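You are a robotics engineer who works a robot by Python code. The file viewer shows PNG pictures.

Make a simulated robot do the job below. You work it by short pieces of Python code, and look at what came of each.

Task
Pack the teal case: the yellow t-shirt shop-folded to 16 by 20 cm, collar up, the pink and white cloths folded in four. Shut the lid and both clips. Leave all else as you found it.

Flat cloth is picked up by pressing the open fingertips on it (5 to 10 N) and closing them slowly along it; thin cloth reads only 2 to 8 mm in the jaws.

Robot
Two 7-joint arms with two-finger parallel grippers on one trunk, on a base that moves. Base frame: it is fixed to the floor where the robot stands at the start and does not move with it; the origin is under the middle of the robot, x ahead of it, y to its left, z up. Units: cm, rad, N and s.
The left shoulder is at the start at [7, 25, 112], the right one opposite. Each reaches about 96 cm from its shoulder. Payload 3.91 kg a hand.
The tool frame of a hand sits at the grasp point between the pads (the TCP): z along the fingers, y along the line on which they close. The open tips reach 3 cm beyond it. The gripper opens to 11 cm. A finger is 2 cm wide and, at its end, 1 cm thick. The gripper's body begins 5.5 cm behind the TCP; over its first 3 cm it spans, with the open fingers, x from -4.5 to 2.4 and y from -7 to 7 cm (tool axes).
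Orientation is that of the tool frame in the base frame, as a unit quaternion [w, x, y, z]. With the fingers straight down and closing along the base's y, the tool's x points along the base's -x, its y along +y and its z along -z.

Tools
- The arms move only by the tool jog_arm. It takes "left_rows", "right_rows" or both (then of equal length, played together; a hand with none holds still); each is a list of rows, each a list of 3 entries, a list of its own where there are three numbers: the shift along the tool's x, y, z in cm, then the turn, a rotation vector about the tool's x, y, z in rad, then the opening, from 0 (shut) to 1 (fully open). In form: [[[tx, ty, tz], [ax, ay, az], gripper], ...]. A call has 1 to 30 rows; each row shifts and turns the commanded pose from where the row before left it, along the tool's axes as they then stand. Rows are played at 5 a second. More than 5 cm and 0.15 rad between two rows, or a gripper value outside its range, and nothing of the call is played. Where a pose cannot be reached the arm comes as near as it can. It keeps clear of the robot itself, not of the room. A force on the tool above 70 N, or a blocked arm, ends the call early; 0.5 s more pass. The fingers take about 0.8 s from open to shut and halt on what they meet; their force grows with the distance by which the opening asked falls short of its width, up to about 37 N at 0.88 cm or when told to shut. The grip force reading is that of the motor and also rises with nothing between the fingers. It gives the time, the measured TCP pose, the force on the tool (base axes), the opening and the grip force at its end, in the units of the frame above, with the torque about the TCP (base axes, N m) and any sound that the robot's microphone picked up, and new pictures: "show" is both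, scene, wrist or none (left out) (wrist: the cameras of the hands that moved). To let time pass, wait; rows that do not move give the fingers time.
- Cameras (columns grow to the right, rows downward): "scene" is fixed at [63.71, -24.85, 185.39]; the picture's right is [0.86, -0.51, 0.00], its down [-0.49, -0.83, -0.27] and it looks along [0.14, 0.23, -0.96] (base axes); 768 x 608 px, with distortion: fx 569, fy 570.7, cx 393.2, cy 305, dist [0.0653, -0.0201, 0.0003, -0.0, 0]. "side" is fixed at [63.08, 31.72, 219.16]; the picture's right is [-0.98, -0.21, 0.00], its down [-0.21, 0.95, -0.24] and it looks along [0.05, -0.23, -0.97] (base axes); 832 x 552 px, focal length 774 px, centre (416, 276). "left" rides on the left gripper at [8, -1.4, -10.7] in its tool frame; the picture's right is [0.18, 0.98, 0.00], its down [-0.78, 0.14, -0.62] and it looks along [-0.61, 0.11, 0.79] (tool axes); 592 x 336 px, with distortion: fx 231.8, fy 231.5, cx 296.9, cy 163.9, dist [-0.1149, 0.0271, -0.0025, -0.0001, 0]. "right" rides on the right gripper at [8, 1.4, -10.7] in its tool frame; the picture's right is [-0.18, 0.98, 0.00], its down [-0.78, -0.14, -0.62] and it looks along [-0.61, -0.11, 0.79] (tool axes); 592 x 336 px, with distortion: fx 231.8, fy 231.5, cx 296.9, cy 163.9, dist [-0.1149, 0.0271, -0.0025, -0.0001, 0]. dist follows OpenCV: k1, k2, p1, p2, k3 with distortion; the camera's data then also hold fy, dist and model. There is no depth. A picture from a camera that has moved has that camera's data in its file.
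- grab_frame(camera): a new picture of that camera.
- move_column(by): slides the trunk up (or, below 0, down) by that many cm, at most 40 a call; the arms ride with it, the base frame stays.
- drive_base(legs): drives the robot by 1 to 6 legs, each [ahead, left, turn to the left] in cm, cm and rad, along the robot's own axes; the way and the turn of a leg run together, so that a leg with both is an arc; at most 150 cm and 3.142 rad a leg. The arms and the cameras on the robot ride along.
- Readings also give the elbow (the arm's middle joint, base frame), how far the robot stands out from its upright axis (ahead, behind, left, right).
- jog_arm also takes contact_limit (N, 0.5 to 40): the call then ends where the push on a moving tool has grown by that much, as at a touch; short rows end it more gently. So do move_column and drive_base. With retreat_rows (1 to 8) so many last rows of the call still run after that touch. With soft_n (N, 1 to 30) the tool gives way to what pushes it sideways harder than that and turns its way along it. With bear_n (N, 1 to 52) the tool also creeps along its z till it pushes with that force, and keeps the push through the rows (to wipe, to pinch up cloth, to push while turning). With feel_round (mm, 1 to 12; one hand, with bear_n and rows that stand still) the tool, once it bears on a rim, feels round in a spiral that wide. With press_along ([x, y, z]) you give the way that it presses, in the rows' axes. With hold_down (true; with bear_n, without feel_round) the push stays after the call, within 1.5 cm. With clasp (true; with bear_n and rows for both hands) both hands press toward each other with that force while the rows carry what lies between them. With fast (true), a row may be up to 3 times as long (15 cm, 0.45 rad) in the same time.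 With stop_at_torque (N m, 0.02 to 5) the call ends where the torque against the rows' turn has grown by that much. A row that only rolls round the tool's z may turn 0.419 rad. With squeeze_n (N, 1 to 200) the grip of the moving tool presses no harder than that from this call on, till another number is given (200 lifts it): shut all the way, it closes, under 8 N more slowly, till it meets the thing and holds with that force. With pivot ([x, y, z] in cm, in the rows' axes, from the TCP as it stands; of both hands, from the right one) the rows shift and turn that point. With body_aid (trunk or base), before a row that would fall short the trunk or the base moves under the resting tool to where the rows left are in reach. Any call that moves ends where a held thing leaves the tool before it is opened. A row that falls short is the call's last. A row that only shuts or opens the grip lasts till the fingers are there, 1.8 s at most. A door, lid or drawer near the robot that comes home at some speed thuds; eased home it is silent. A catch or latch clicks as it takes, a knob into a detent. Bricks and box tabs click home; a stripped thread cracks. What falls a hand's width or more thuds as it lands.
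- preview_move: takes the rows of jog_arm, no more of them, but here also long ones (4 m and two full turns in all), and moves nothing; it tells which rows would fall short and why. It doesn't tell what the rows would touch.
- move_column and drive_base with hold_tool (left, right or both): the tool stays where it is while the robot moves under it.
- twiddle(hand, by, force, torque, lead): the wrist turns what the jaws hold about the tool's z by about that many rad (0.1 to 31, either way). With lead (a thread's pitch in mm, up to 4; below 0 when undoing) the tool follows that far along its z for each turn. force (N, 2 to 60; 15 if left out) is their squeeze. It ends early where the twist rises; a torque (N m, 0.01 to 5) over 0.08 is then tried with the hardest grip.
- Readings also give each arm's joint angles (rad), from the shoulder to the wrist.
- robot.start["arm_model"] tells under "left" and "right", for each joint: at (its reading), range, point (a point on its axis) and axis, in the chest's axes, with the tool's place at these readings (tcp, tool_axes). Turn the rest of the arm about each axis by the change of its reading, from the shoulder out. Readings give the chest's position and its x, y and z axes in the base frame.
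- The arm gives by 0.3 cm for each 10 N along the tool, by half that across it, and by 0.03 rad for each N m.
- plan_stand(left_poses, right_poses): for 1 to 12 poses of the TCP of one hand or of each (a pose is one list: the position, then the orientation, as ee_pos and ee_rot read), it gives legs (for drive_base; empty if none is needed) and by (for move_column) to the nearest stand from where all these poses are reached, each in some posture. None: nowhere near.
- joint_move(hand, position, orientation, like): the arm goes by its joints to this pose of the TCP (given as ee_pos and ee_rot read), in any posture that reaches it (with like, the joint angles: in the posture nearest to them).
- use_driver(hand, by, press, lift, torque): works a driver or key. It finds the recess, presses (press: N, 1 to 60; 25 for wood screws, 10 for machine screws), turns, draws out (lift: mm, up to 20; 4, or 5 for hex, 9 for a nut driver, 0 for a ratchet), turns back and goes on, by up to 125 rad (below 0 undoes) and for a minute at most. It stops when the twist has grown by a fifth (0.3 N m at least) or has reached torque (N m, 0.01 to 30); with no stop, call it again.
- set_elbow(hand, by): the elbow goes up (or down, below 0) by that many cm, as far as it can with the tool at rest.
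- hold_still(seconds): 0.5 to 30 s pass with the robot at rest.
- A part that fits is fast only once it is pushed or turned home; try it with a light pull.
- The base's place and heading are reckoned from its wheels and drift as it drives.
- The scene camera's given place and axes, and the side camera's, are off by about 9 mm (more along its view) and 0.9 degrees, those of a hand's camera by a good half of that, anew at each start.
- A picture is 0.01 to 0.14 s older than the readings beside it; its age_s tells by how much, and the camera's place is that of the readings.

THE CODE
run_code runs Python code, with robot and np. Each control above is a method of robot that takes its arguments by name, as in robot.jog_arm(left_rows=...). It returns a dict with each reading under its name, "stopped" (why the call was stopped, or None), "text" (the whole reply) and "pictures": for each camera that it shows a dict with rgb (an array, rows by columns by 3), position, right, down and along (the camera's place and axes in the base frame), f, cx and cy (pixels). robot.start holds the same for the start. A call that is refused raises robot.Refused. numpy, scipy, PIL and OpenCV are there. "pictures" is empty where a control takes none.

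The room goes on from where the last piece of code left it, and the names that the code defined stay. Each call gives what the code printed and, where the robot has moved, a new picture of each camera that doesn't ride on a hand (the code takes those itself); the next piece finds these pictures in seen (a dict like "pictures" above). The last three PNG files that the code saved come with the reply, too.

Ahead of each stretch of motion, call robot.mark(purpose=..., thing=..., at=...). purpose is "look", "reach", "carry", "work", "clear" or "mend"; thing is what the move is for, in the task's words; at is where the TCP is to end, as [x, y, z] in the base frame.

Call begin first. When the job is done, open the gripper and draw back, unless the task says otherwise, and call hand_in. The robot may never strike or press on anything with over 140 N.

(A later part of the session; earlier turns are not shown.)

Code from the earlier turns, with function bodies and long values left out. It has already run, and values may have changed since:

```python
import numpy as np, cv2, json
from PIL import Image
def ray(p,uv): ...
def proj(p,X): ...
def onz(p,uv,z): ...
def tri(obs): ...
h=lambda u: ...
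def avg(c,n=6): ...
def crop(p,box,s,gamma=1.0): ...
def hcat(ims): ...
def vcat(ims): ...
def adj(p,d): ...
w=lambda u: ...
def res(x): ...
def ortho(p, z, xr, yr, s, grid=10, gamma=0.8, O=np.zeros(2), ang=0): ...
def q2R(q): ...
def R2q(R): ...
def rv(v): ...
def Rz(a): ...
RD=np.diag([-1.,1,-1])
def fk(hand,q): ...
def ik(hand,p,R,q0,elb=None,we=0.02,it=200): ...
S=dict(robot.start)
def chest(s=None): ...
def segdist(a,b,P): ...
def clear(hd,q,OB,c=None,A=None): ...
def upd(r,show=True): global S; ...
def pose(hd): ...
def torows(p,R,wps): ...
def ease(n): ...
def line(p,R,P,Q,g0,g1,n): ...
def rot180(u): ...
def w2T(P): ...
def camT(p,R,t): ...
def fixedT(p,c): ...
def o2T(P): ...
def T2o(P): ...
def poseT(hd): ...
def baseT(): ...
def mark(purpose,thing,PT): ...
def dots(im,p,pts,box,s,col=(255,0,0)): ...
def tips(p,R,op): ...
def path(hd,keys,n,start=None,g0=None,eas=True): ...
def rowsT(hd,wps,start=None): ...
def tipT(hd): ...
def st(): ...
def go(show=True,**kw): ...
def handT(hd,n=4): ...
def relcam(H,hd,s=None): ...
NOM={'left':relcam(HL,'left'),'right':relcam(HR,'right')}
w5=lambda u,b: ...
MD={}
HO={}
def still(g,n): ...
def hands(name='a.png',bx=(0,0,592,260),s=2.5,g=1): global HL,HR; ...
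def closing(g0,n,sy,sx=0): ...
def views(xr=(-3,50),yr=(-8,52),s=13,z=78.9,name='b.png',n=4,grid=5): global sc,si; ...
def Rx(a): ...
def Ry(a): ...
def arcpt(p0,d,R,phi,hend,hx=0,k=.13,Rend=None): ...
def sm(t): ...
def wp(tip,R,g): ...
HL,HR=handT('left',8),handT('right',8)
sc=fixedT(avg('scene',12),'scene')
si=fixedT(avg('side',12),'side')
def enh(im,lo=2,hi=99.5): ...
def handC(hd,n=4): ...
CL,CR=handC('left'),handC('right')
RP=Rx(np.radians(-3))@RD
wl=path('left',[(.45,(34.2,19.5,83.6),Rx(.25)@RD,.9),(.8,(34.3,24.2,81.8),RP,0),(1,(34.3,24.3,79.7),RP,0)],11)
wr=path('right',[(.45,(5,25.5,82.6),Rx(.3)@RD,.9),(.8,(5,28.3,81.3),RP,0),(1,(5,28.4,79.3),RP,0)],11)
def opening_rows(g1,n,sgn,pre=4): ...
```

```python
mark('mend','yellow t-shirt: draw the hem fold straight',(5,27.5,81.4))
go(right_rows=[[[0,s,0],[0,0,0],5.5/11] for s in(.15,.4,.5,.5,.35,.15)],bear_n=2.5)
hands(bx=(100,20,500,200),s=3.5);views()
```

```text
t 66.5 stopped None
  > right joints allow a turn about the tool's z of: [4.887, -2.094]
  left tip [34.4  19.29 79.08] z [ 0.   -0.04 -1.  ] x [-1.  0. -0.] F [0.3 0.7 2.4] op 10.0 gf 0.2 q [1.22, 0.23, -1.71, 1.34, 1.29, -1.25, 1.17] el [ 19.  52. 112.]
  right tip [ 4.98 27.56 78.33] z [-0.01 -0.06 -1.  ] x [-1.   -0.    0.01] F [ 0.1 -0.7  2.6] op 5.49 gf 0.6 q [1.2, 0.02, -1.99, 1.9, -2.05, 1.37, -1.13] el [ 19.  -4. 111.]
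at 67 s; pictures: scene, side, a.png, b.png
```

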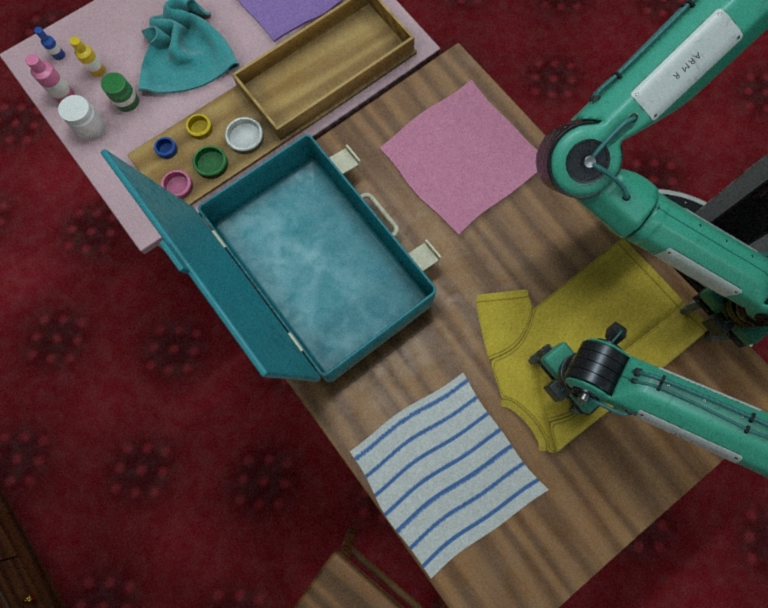

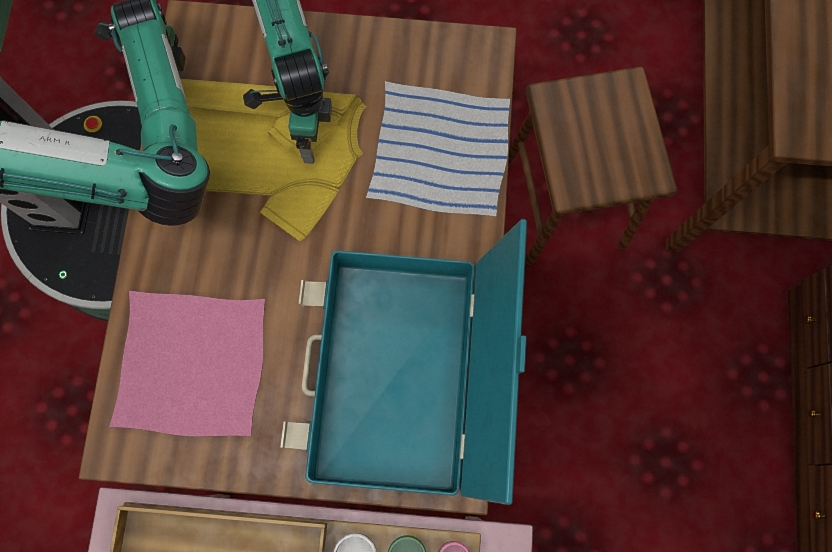

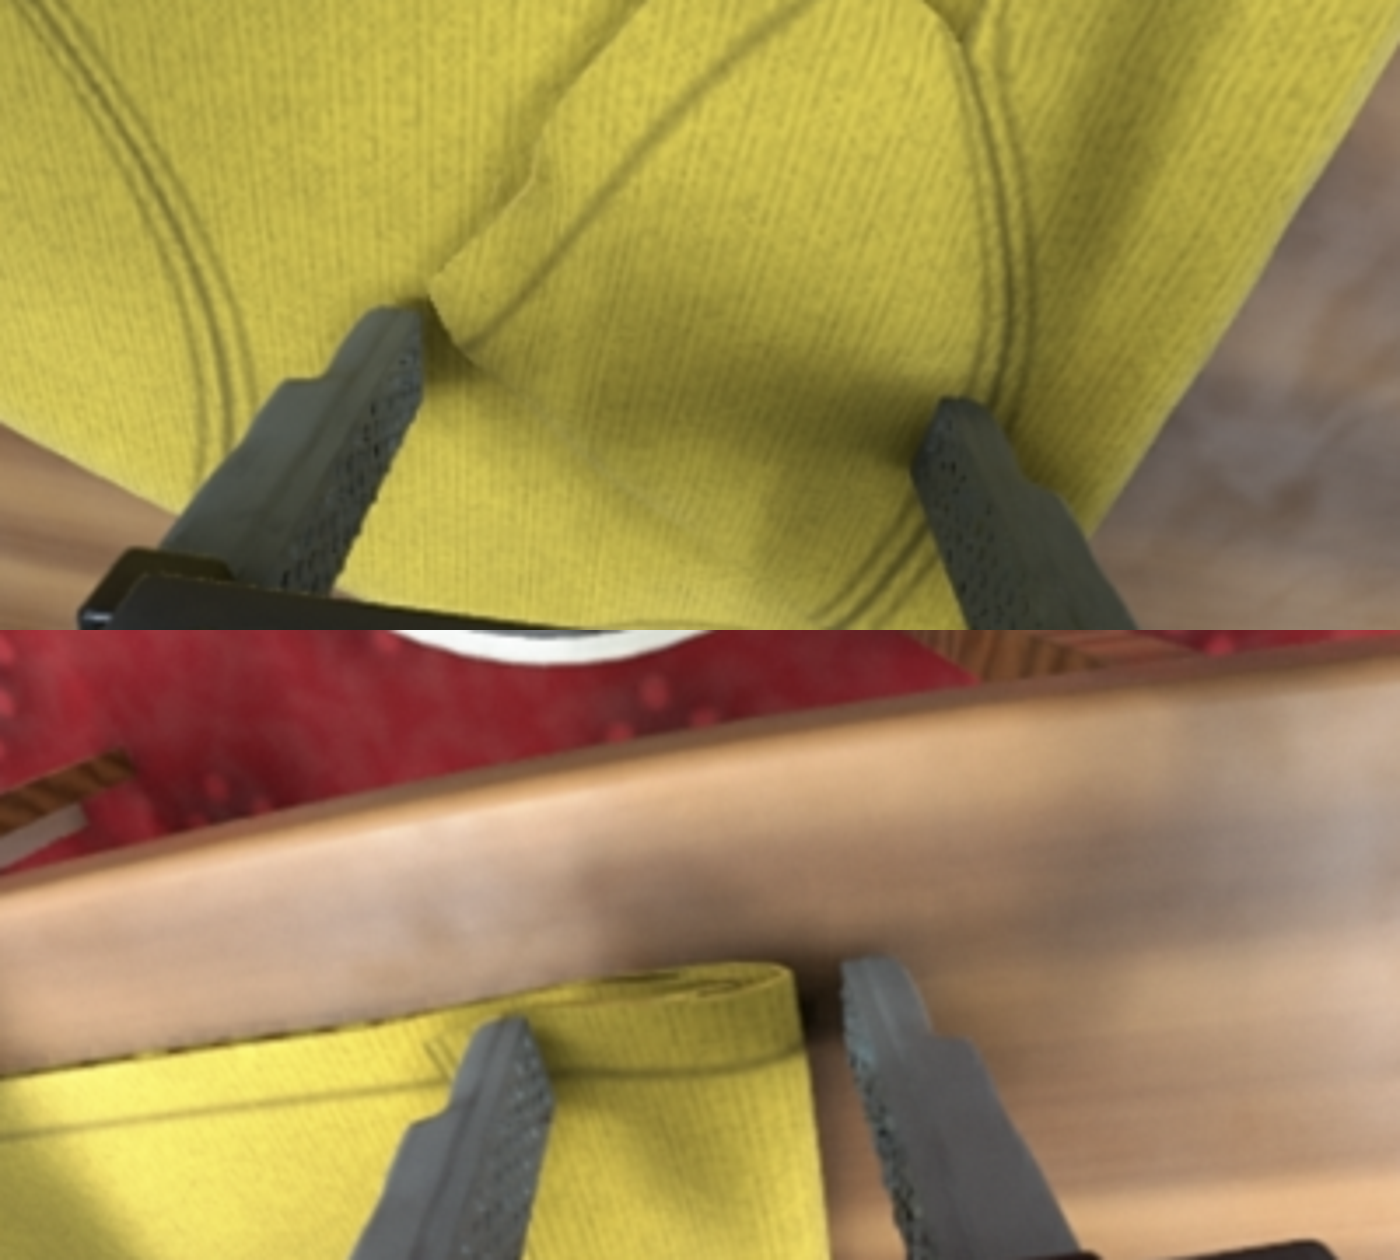

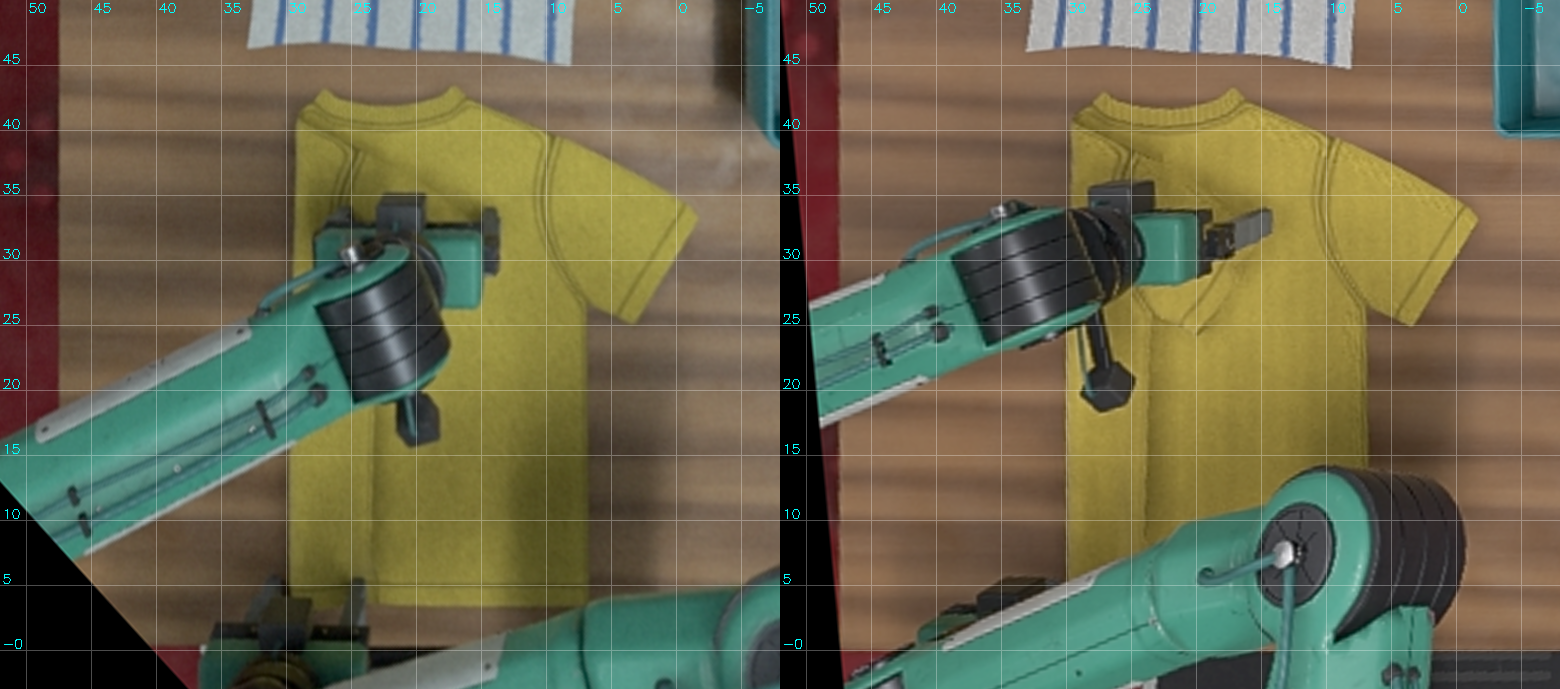

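```python
pL,pR=tipT('left'),tipT('right')
wl=path('left',[(.2,pL+[0,-.3,1.8],RP,10),(.65,(34.3,6,82.6),RD,4),(1,(34.2,.2,80.2),RD,2.2)],13)
wr=path('right',[(.2,pR+[0,-.2,1.8],RP,5.5),(.65,(5.2,14,82),RD,3),(1,(5.3,8.3,79.8),RD,2.0)],13)
for W_,g in((wl,2.2),(wr,2.0)):
    for i in range(8,13):W_[i]=(W_[i][0],W_[i][1],g/11)
rl,rr=rowsT('left',wl),rowsT('right',wr);print([round(r[2]*11,2) for r in rl],[round(r[2]*11,2) for r in rr])
pv=robot.preview_move(left_rows=rl,right_rows=rr)['text'];print(pv)
if pv.startswith('every row'):
    mark('reach','yellow t-shirt: right sleeve and hem corner',wl[-1][0])
    go(left_rows=rl,right_rows=rr)
    views()
def foot(hd,H,z,xr,yr,s=40,grid=1):
    im=np.array(ortho(H,z,xr,yr,s,grid));p,R=poseT(hd);p=p+HO[hd];op=S[hd+'_opening']
    for sg in(-1,1):
        Q=np.array([p+R@np.array([a,sg*(op/2+.1+b),3]) for a,b in((-.9,0),(.9,0),(.9,.9),(-.9,.9))])
        cv2.polylines(im,[np.int32(np.stack([(yr[1]-Q[:,1])*s,(xr[1]-Q[:,0])*s],1))],True,(255,0,0),1)
    return Image.fromarray(im)
def feet(z=78.8,hs=('left','right'),r=8,name='a.png'):
    ims=[]
    for hd in hs:
        t=tipT(hd)+HO[hd];x0,y0=round(t[0]),round(t[1]);ims.append(foot(hd,handC(hd),z,(x0-r,x0+r),(y0-r,y0+r),int(340/r),2))
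    hcat(ims).save(name)
feet()
```

```text
[10.0, 10.0, 10.0, 9.36, 8.08, 6.7, 5.3, 3.97, 2.2, 2.2, 2.2, 2.2, 2.2] [5.49, 5.49, 5.5, 5.23, 4.7, 4.13, 3.54, 2.98, 2.0, 2.0, 2.0, 2.0, 2.0]
every row is in reach
t 70.3 stopped None
  > left joints allow a turn about the tool's z of: [4.014, -1.92]
  > right joints allow a turn about the tool's z of: [5.236, -2.094]
  left tip [34.16  0.28 80.23] z [-0. -0. -1.] x [-1. -0.  0.] F [-0.1  0.2  0.1] op 2.16 gf 0.0 q [1.21, -0.27, -1.69, 0.81, 1.33, -1.31, 1.14] el [ 17.  32. 112.]
  right tip [ 5.37  8.28 79.68] z [ 0.  0. -1.] x [-1. -0. -0.] F [ 0.1 -0.1  0.4] op 1.96 gf 0.1 q [1.3, 0.55, -2.13, 2.27, -2.25, 1.23, -1.23] el [ 15. -25. 115.]
at 70 s; pictures: scene, side, b.png, a.png
```

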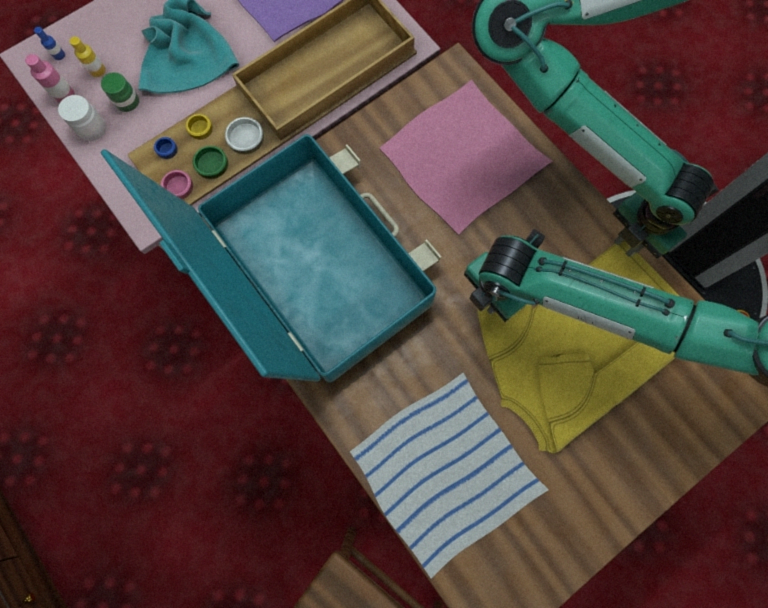

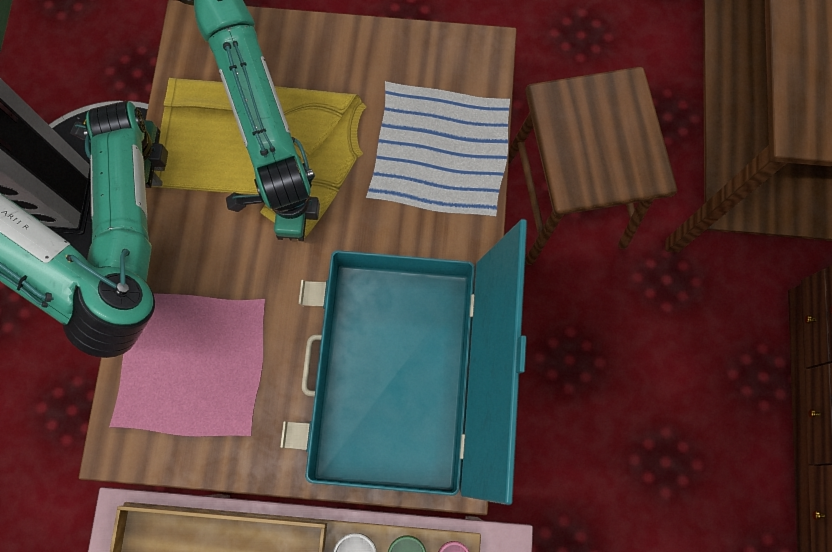

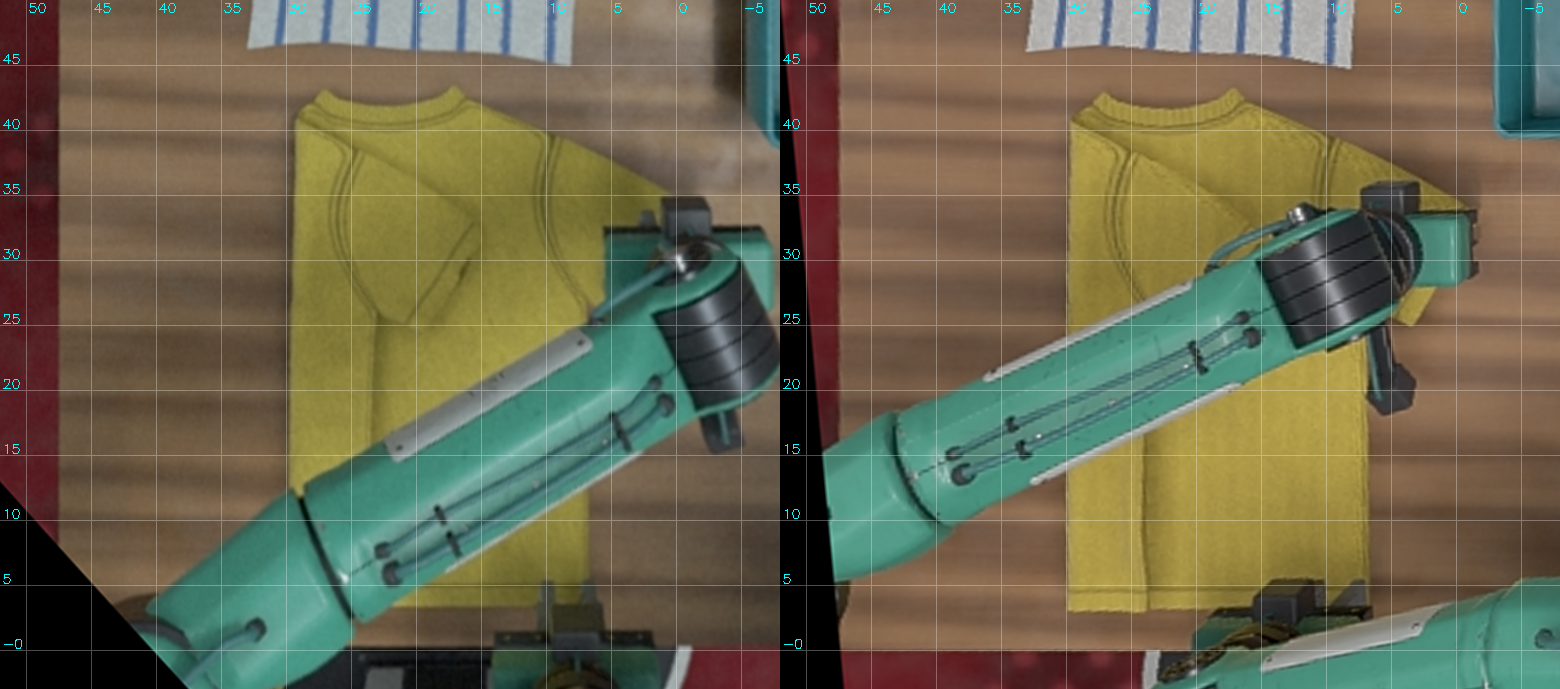

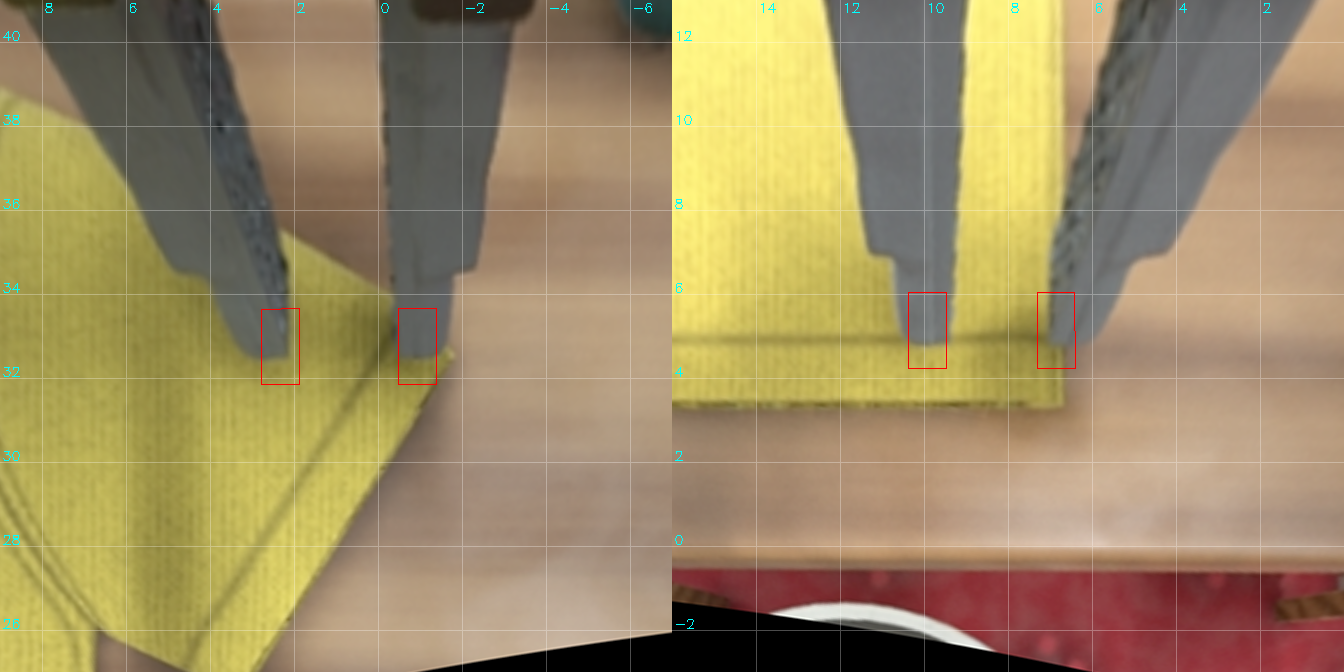

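```python
def pinch_rows(g0,drop,sgn,n=5,wait=5,lead=(0,0),frac=.45):
    rows=[[[lead[0]*.6,lead[1]*.6,drop*.6],[0,0,0],g0/11],[[lead[0]*.4,lead[1]*.4,drop*.4],[0,0,0],g0/11]]+still(g0,wait)
    s=sgn*g0*frac/n
    rows[-1]=[[0,s*.8,0],[0,0,0],g0/11]
    for i in range(n): rows.append([[0,s*(1 if i<n-1 else .2),0],[0,0,0],g0*(1-(i+1)/n)/11])
    return rows+still(0,2)
mark('work','yellow t-shirt: pinch sleeve and hem',(34.2,1,81.6))
go(left_rows=pinch_rows(2.2,.9,1,n=4,lead=(0,-.15),frac=.4),right_rows=pinch_rows(2.0,.7,1,n=4,frac=.4),bear_n=7)
hands(bx=(150,20,450,200),s=4);views()
```

```text
t 73.3 stopped None
  > left joints allow a turn about the tool's z of: [4.014, -1.92]
  > right joints allow a turn about the tool's z of: [5.236, -2.094]
  left tip [34.2   0.78 78.63] z [-0.   -0.01 -1.  ] x [-1.  0.  0.] F [-0.7 -1.2  7.3] op 0.0 gf 20.4 q [1.18, -0.27, -1.7, 0.78, 1.31, -1.29, 1.12] el [ 17.  32. 111.]
  right tip [ 5.32  9.02 78.24] z [ 0.    0.01 -1.  ] x [-1. -0. -0.] F [-0.5 -0.7  6.4] op 0.0 gf 29.0 q [1.26, 0.53, -2.14, 2.24, -2.27, 1.22, -1.23] el [ 15. -24. 114.]
at 73 s; pictures: scene, side, a.png, b.png
```

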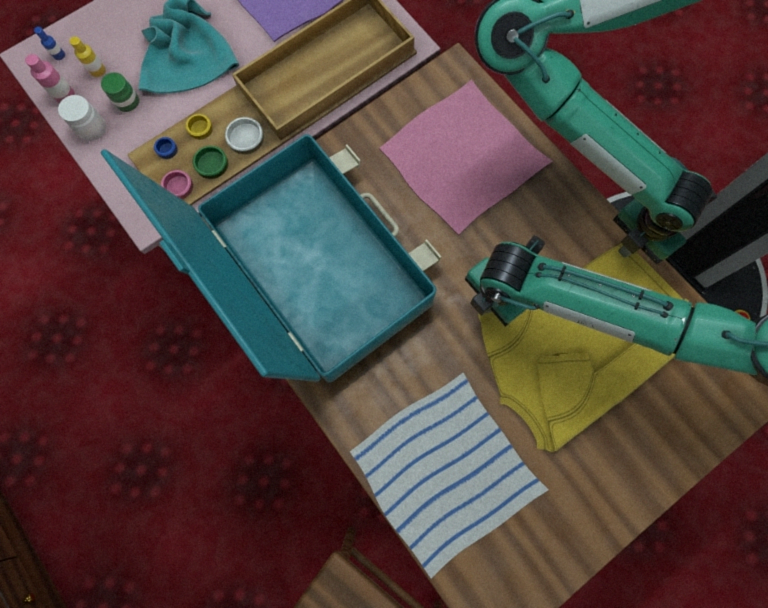

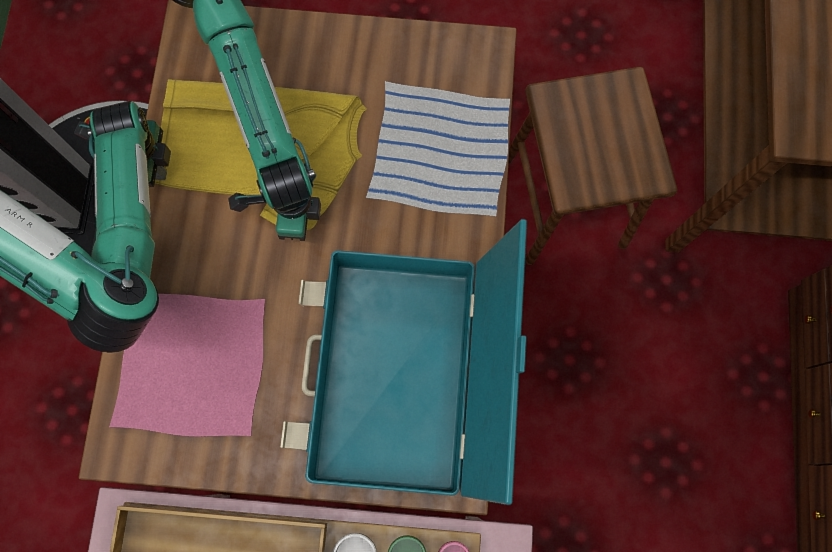

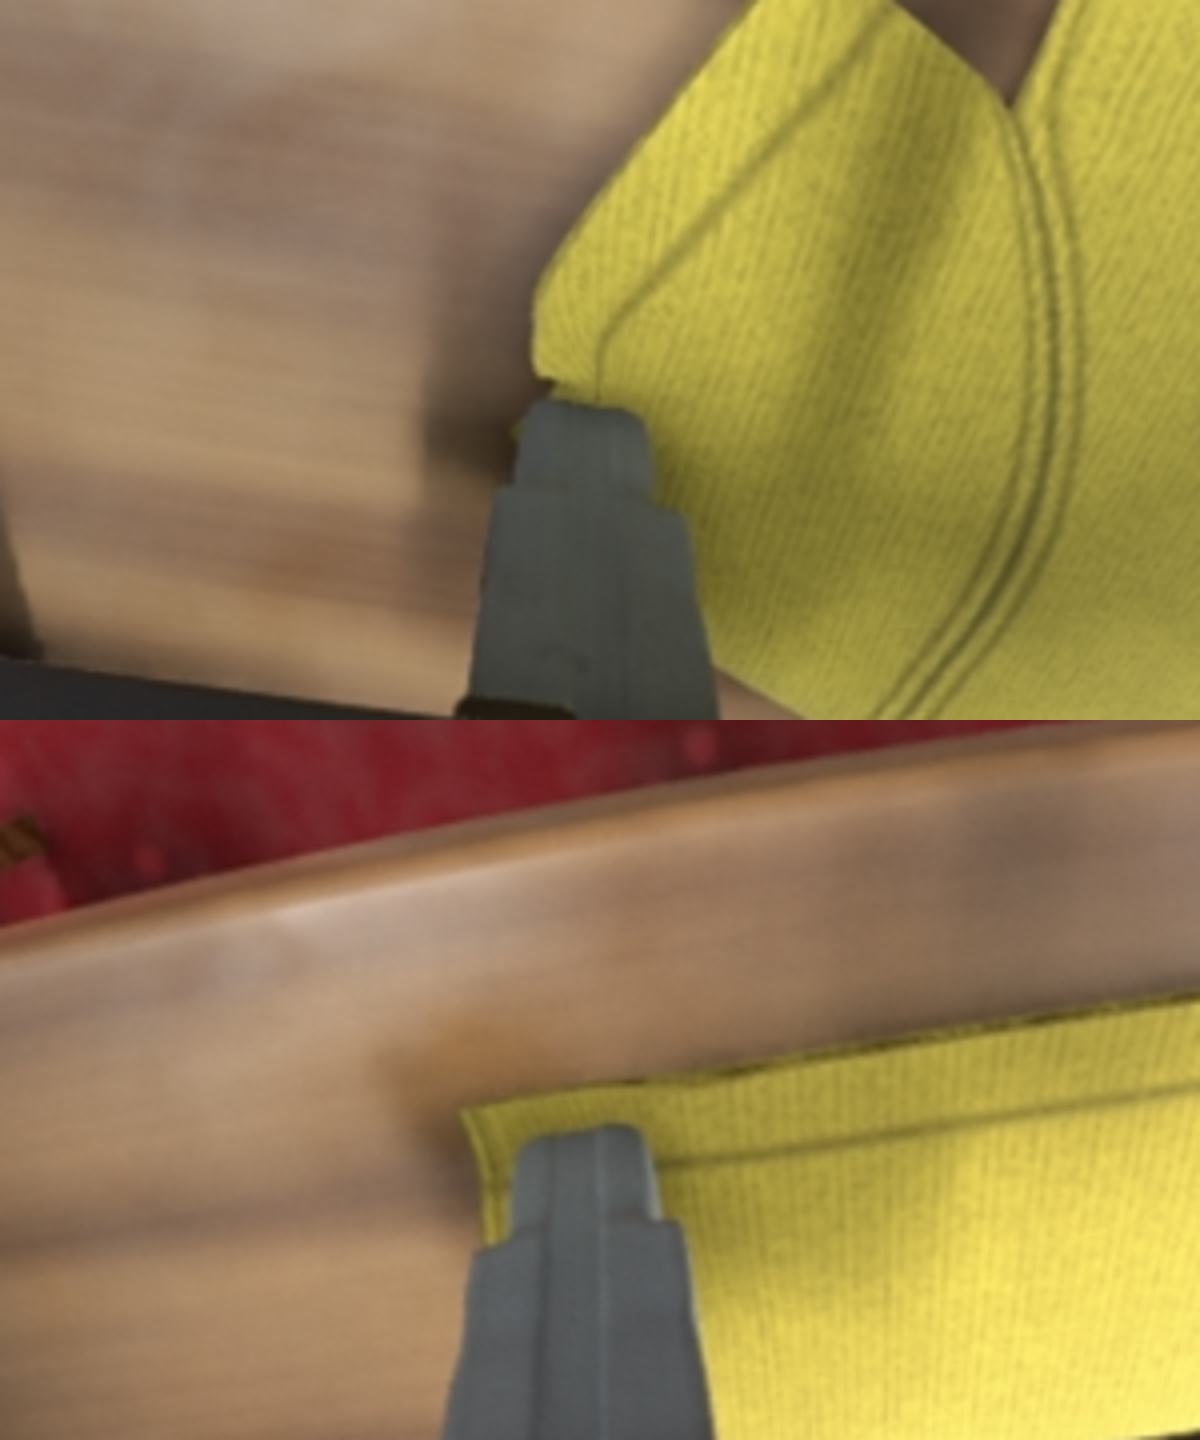

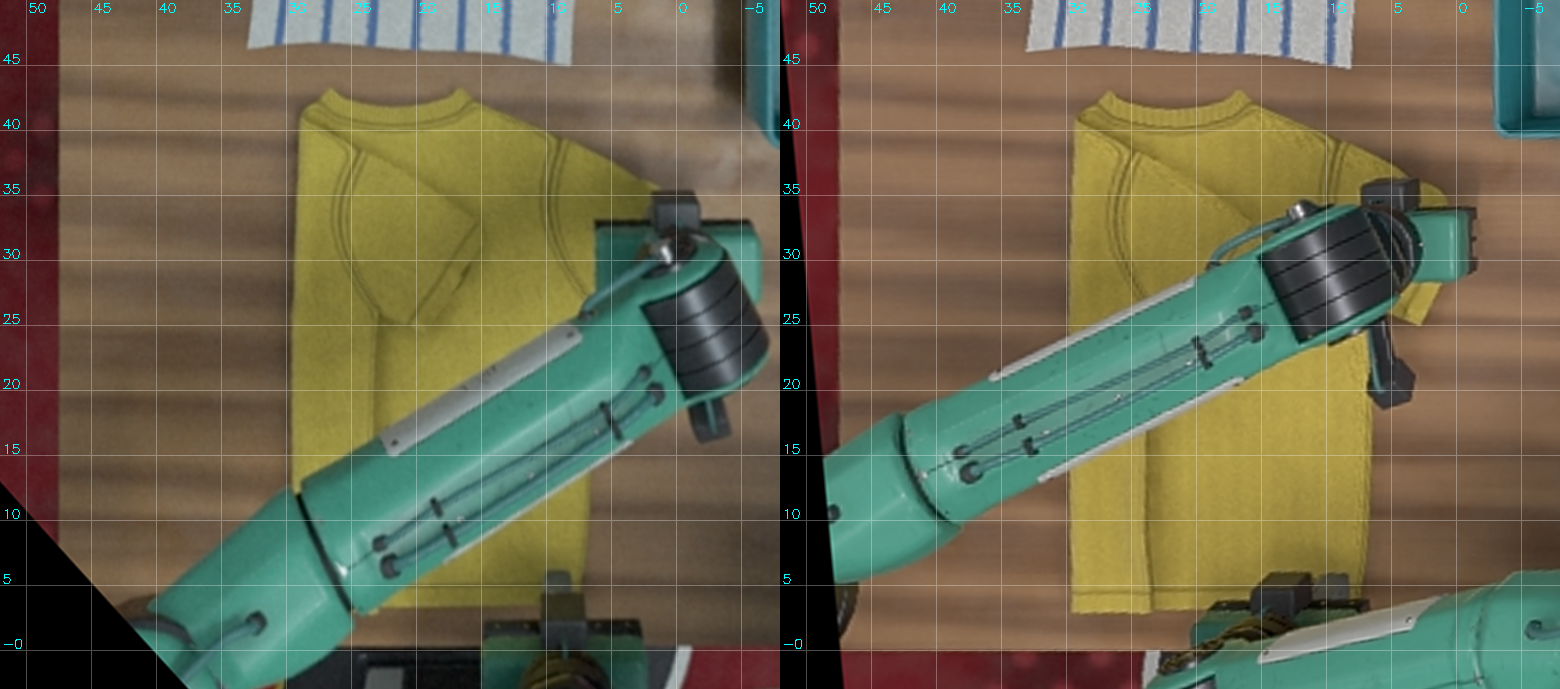

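```python
mark('mend','yellow t-shirt: pinch again, wider',(34.2,1.5,82.6))
go(left_rows=[[[0,0,-.7],[0,0,0],0],[[0,.2,-.4],[0,0,0],1.5/11],[[0,.3,0],[0,0,0],3.5/11],[[0,0,0],[0,0,0],3.5/11]],
   right_rows=[[[0,0,-.7],[0,0,0],0],[[0,.1,-.4],[0,0,0],1.5/11],[[0,.1,0],[0,0,0],3.2/11],[[0,0,0],[0,0,0],3.2/11]])
feet()
```

```text
t 74.5 stopped None
  > left joints allow a turn about the tool's z of: [4.014, -1.92]
  > right joints allow a turn about the tool's z of: [5.236, -2.094]
  left tip [34.22  1.41 79.49] z [-0.   -0.01 -1.  ] x [-1.  0.  0.] F [-0.2  0.1  0.2] op 3.5 gf 0.1 q [1.19, -0.24, -1.69, 0.84, 1.31, -1.31, 1.14] el [ 17.  33. 112.]
  right tip [ 5.32  9.35 79.14] z [ 0.    0.01 -1.  ] x [-1. -0. -0.] F [-0.2 -0.3  0.4] op 3.22 gf 0.0 q [1.28, 0.52, -2.12, 2.25, -2.26, 1.24, -1.22] el [ 15. -24. 115.]
at 75 s; pictures: scene, side, a.png
```

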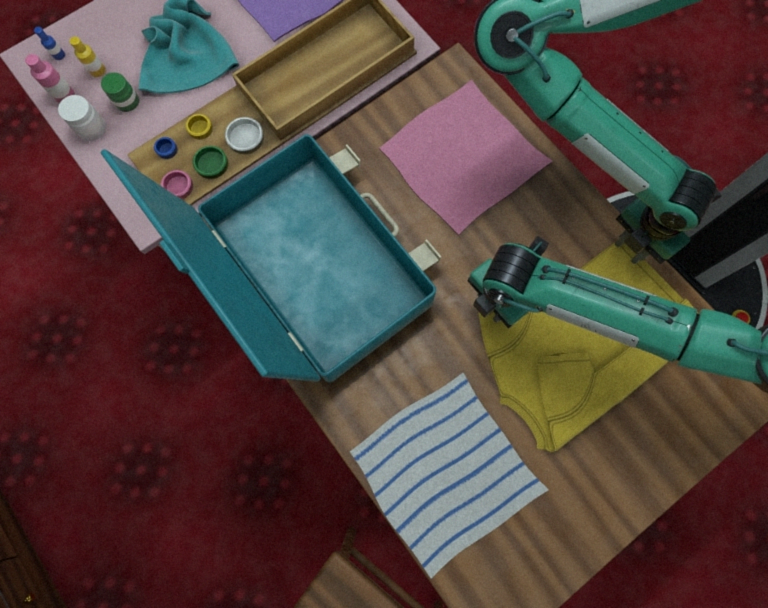

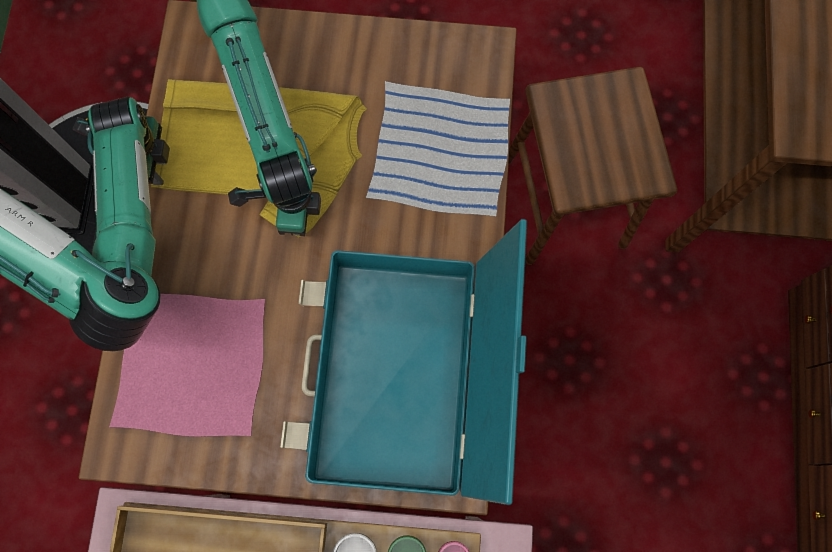

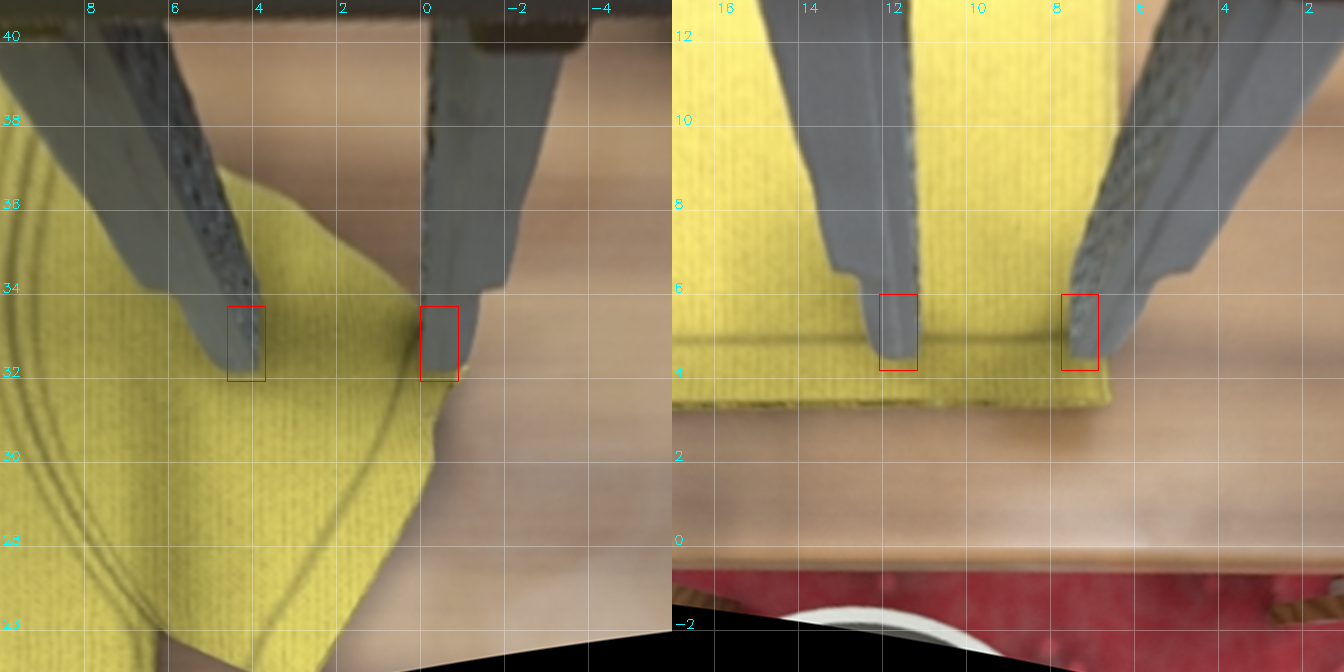

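```python
mark('mend','yellow t-shirt: pinch again, wider',(34.2,2.9,81.6))
go(left_rows=[[[0,0,.3],[0,0,0],3.5/11]]+still(3.5,6)+closing(3.5,7,1.5),right_rows=[[[0,0,.3],[0,0,0],3.2/11]]+still(3.2,6)+closing(3.2,7,1.35),bear_n=7.5)
hands(bx=(150,20,450,200),s=4);views()
```

```text
t 77.9 stopped None
  > left joints allow a turn about the tool's z of: [4.014, -1.92]
  > right joints allow a turn about the tool's z of: [5.061, -2.094]
  left tip [34.18  2.74 78.61] z [ 0. -0. -1.] x [-1.  0. -0.] F [-0.9 -1.6  6.3] op 0.36 gf 37.2 q [1.18, -0.21, -1.69, 0.88, 1.29, -1.3, 1.14] el [ 17.  35. 111.]
  right tip [ 5.3  10.6  78.25] z [ 0.    0.01 -1.  ] x [-1.   -0.01 -0.  ] F [ 0.7 -2.1  8.3] op 0.36 gf 36.7 q [1.25, 0.49, -2.12, 2.22, -2.26, 1.24, -1.22] el [ 15. -22. 114.]
at 78 s; pictures: scene, side, a.png, b.png
```

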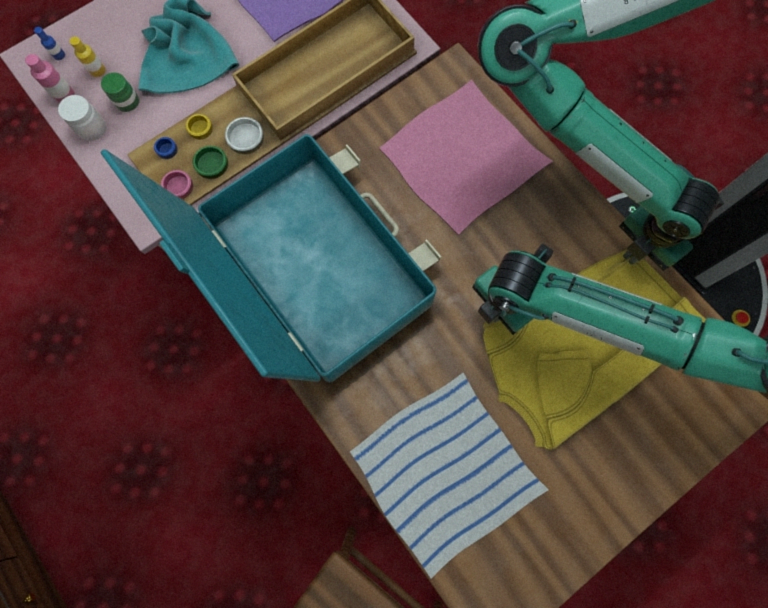

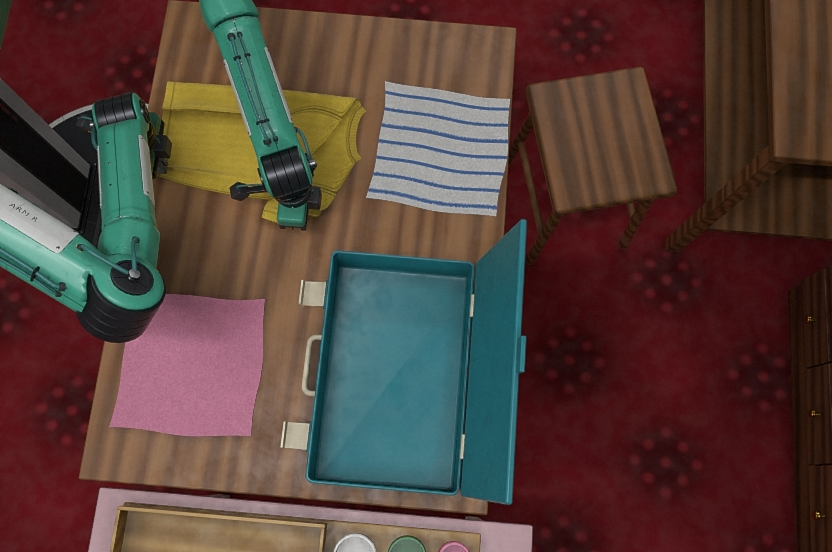

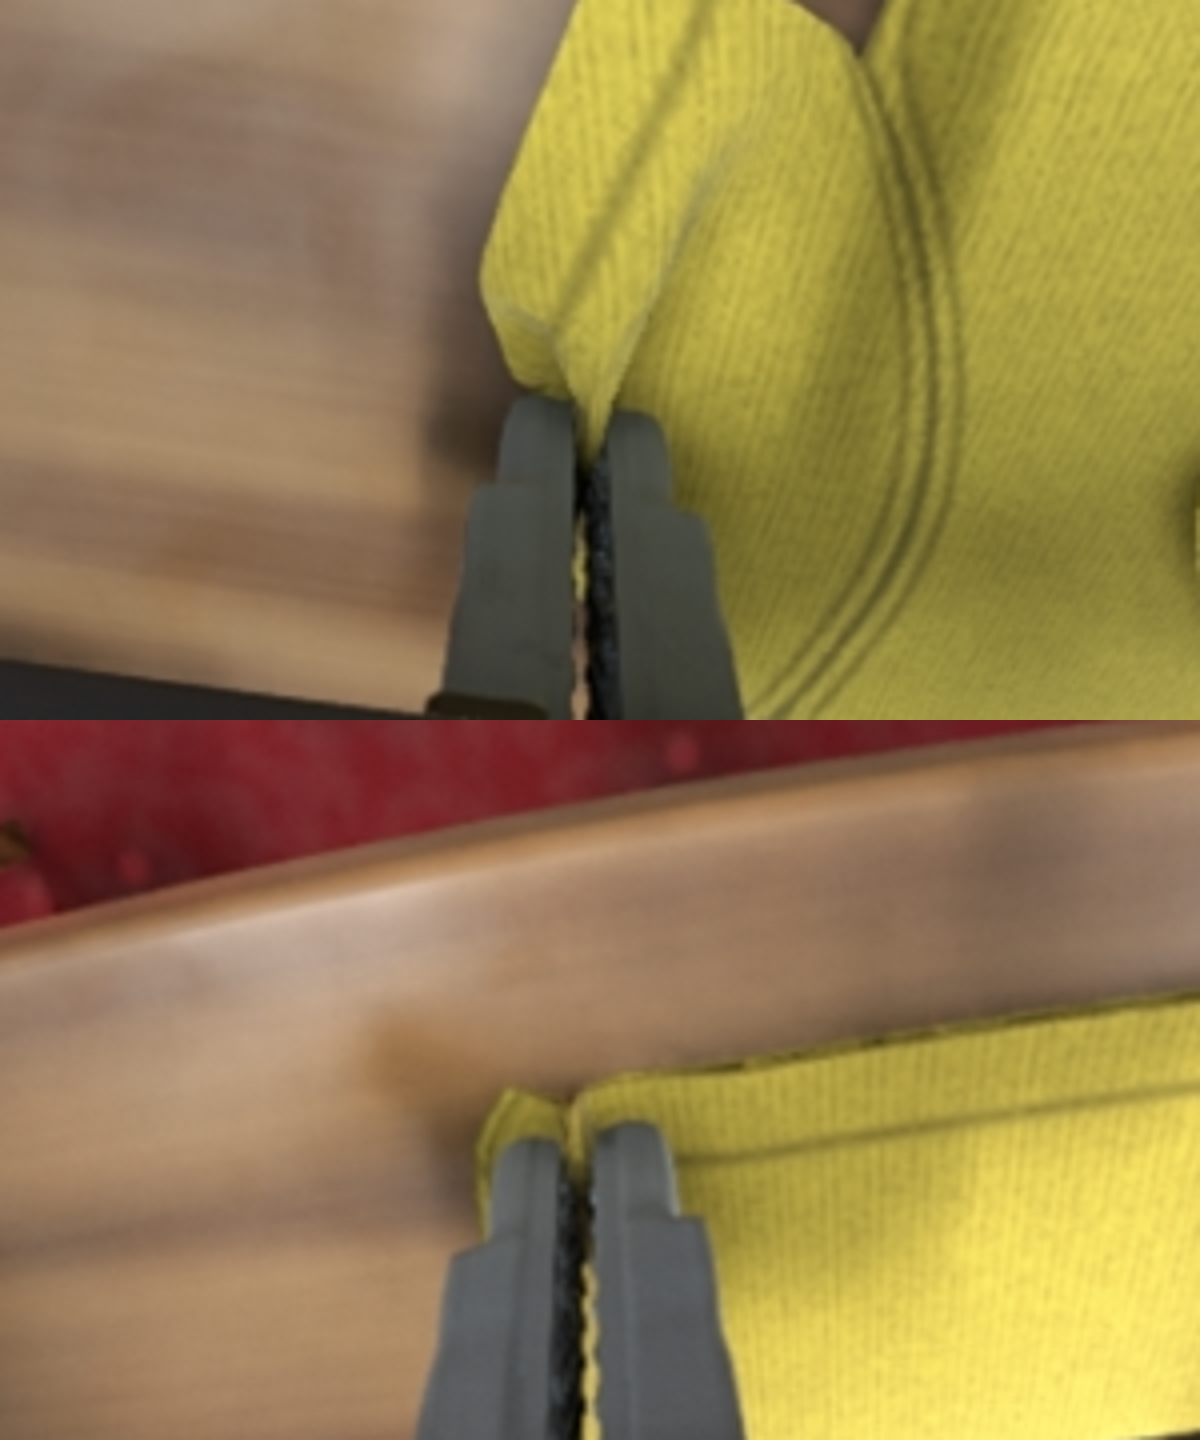

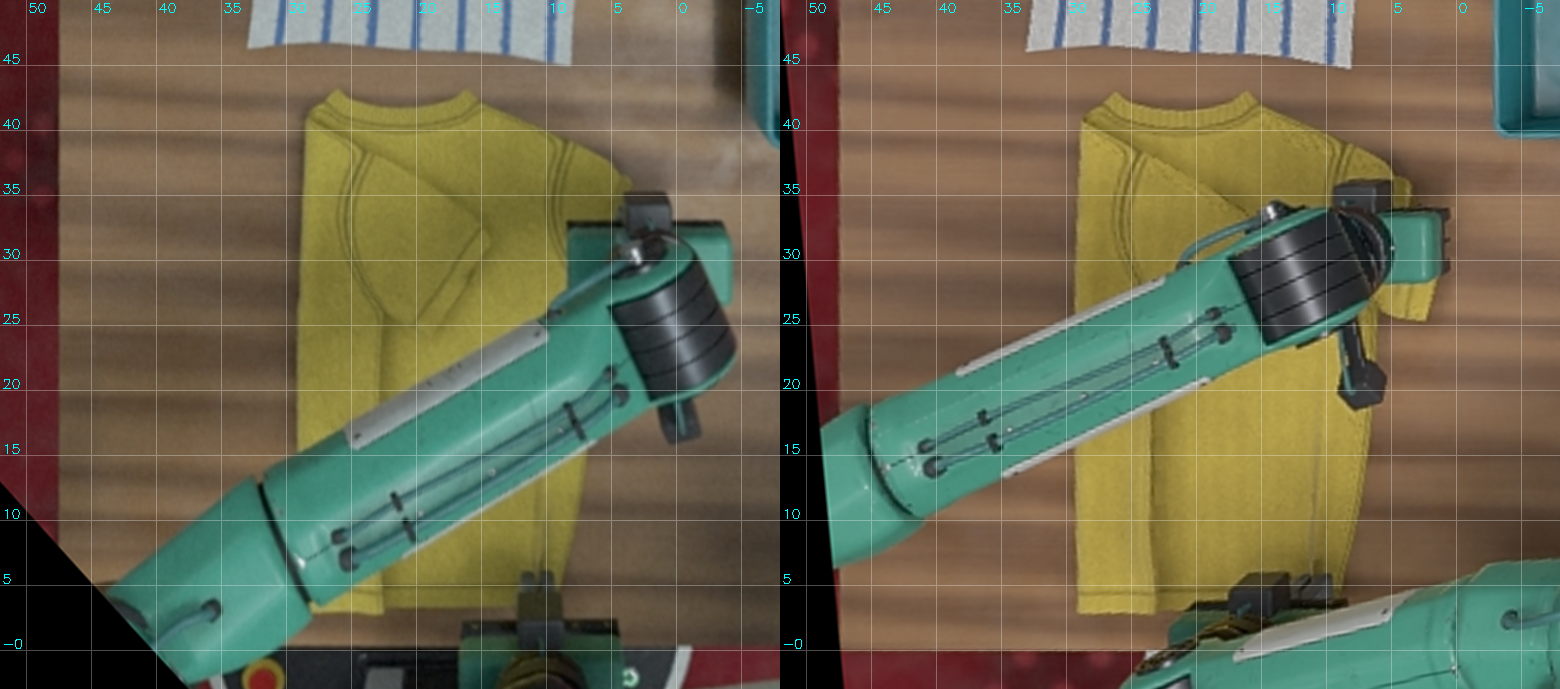

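```python
pL0,pR0=tipT('left'),tipT('right');d=np.array([0,1.,0])
N=20;ph=np.pi*ease(N)
WL=[wp(arcpt(pL0,d,9.7,a,1.8,-.4,Rend=8.9),Rx(-np.radians(42)*sm((a/np.pi-.1)/.9))@RD,0) for a in ph]
WR=[wp(arcpt(pR0,d,2.55,a,1.55,.4,Rend=2.2),Rx(-np.radians(38)*sm((a/np.pi-.1)/.9))@RD,0) for a in ph]
rl,rr=rowsT('left',WL),rowsT('right',WR)
pv=robot.preview_move(left_rows=rl,right_rows=rr)['text'];print(pv)
if pv.startswith('every row'):
    mark('work','yellow t-shirt: fold right side in',WL[-1][0])
    go(left_rows=rl,right_rows=rr)
    hands();views()
```

```text
every row is in reach
t 83.0 stopped None
  > left joints allow a turn about the tool's z of: [3.491, -2.443]
  > right joints allow a turn about the tool's z of: [4.189, -1.745]
  left tip [34.14 21.52 80.08] z [ 0.   -0.67 -0.74] x [-1.   -0.01  0.  ] F [-0.4  0.1  0.2] op 0.34 gf 37.2 q [0.92, 0.54, -1.35, 1.45, 1.61, -0.84, 0.64] el [ 10.  64. 105.]
  right tip [ 5.37 15.34 79.53] z [-0.   -0.62 -0.78] x [-1.    0.01 -0.  ] F [-0.1 -0.2  0. ] op 0.36 gf 36.5 q [1.24, -0.04, -2.12, 1.82, -1.76, 1.78, -1.12] el [ 19.  -2. 112.]
at 83 s; pictures: scene, side, a.png, b.png
```

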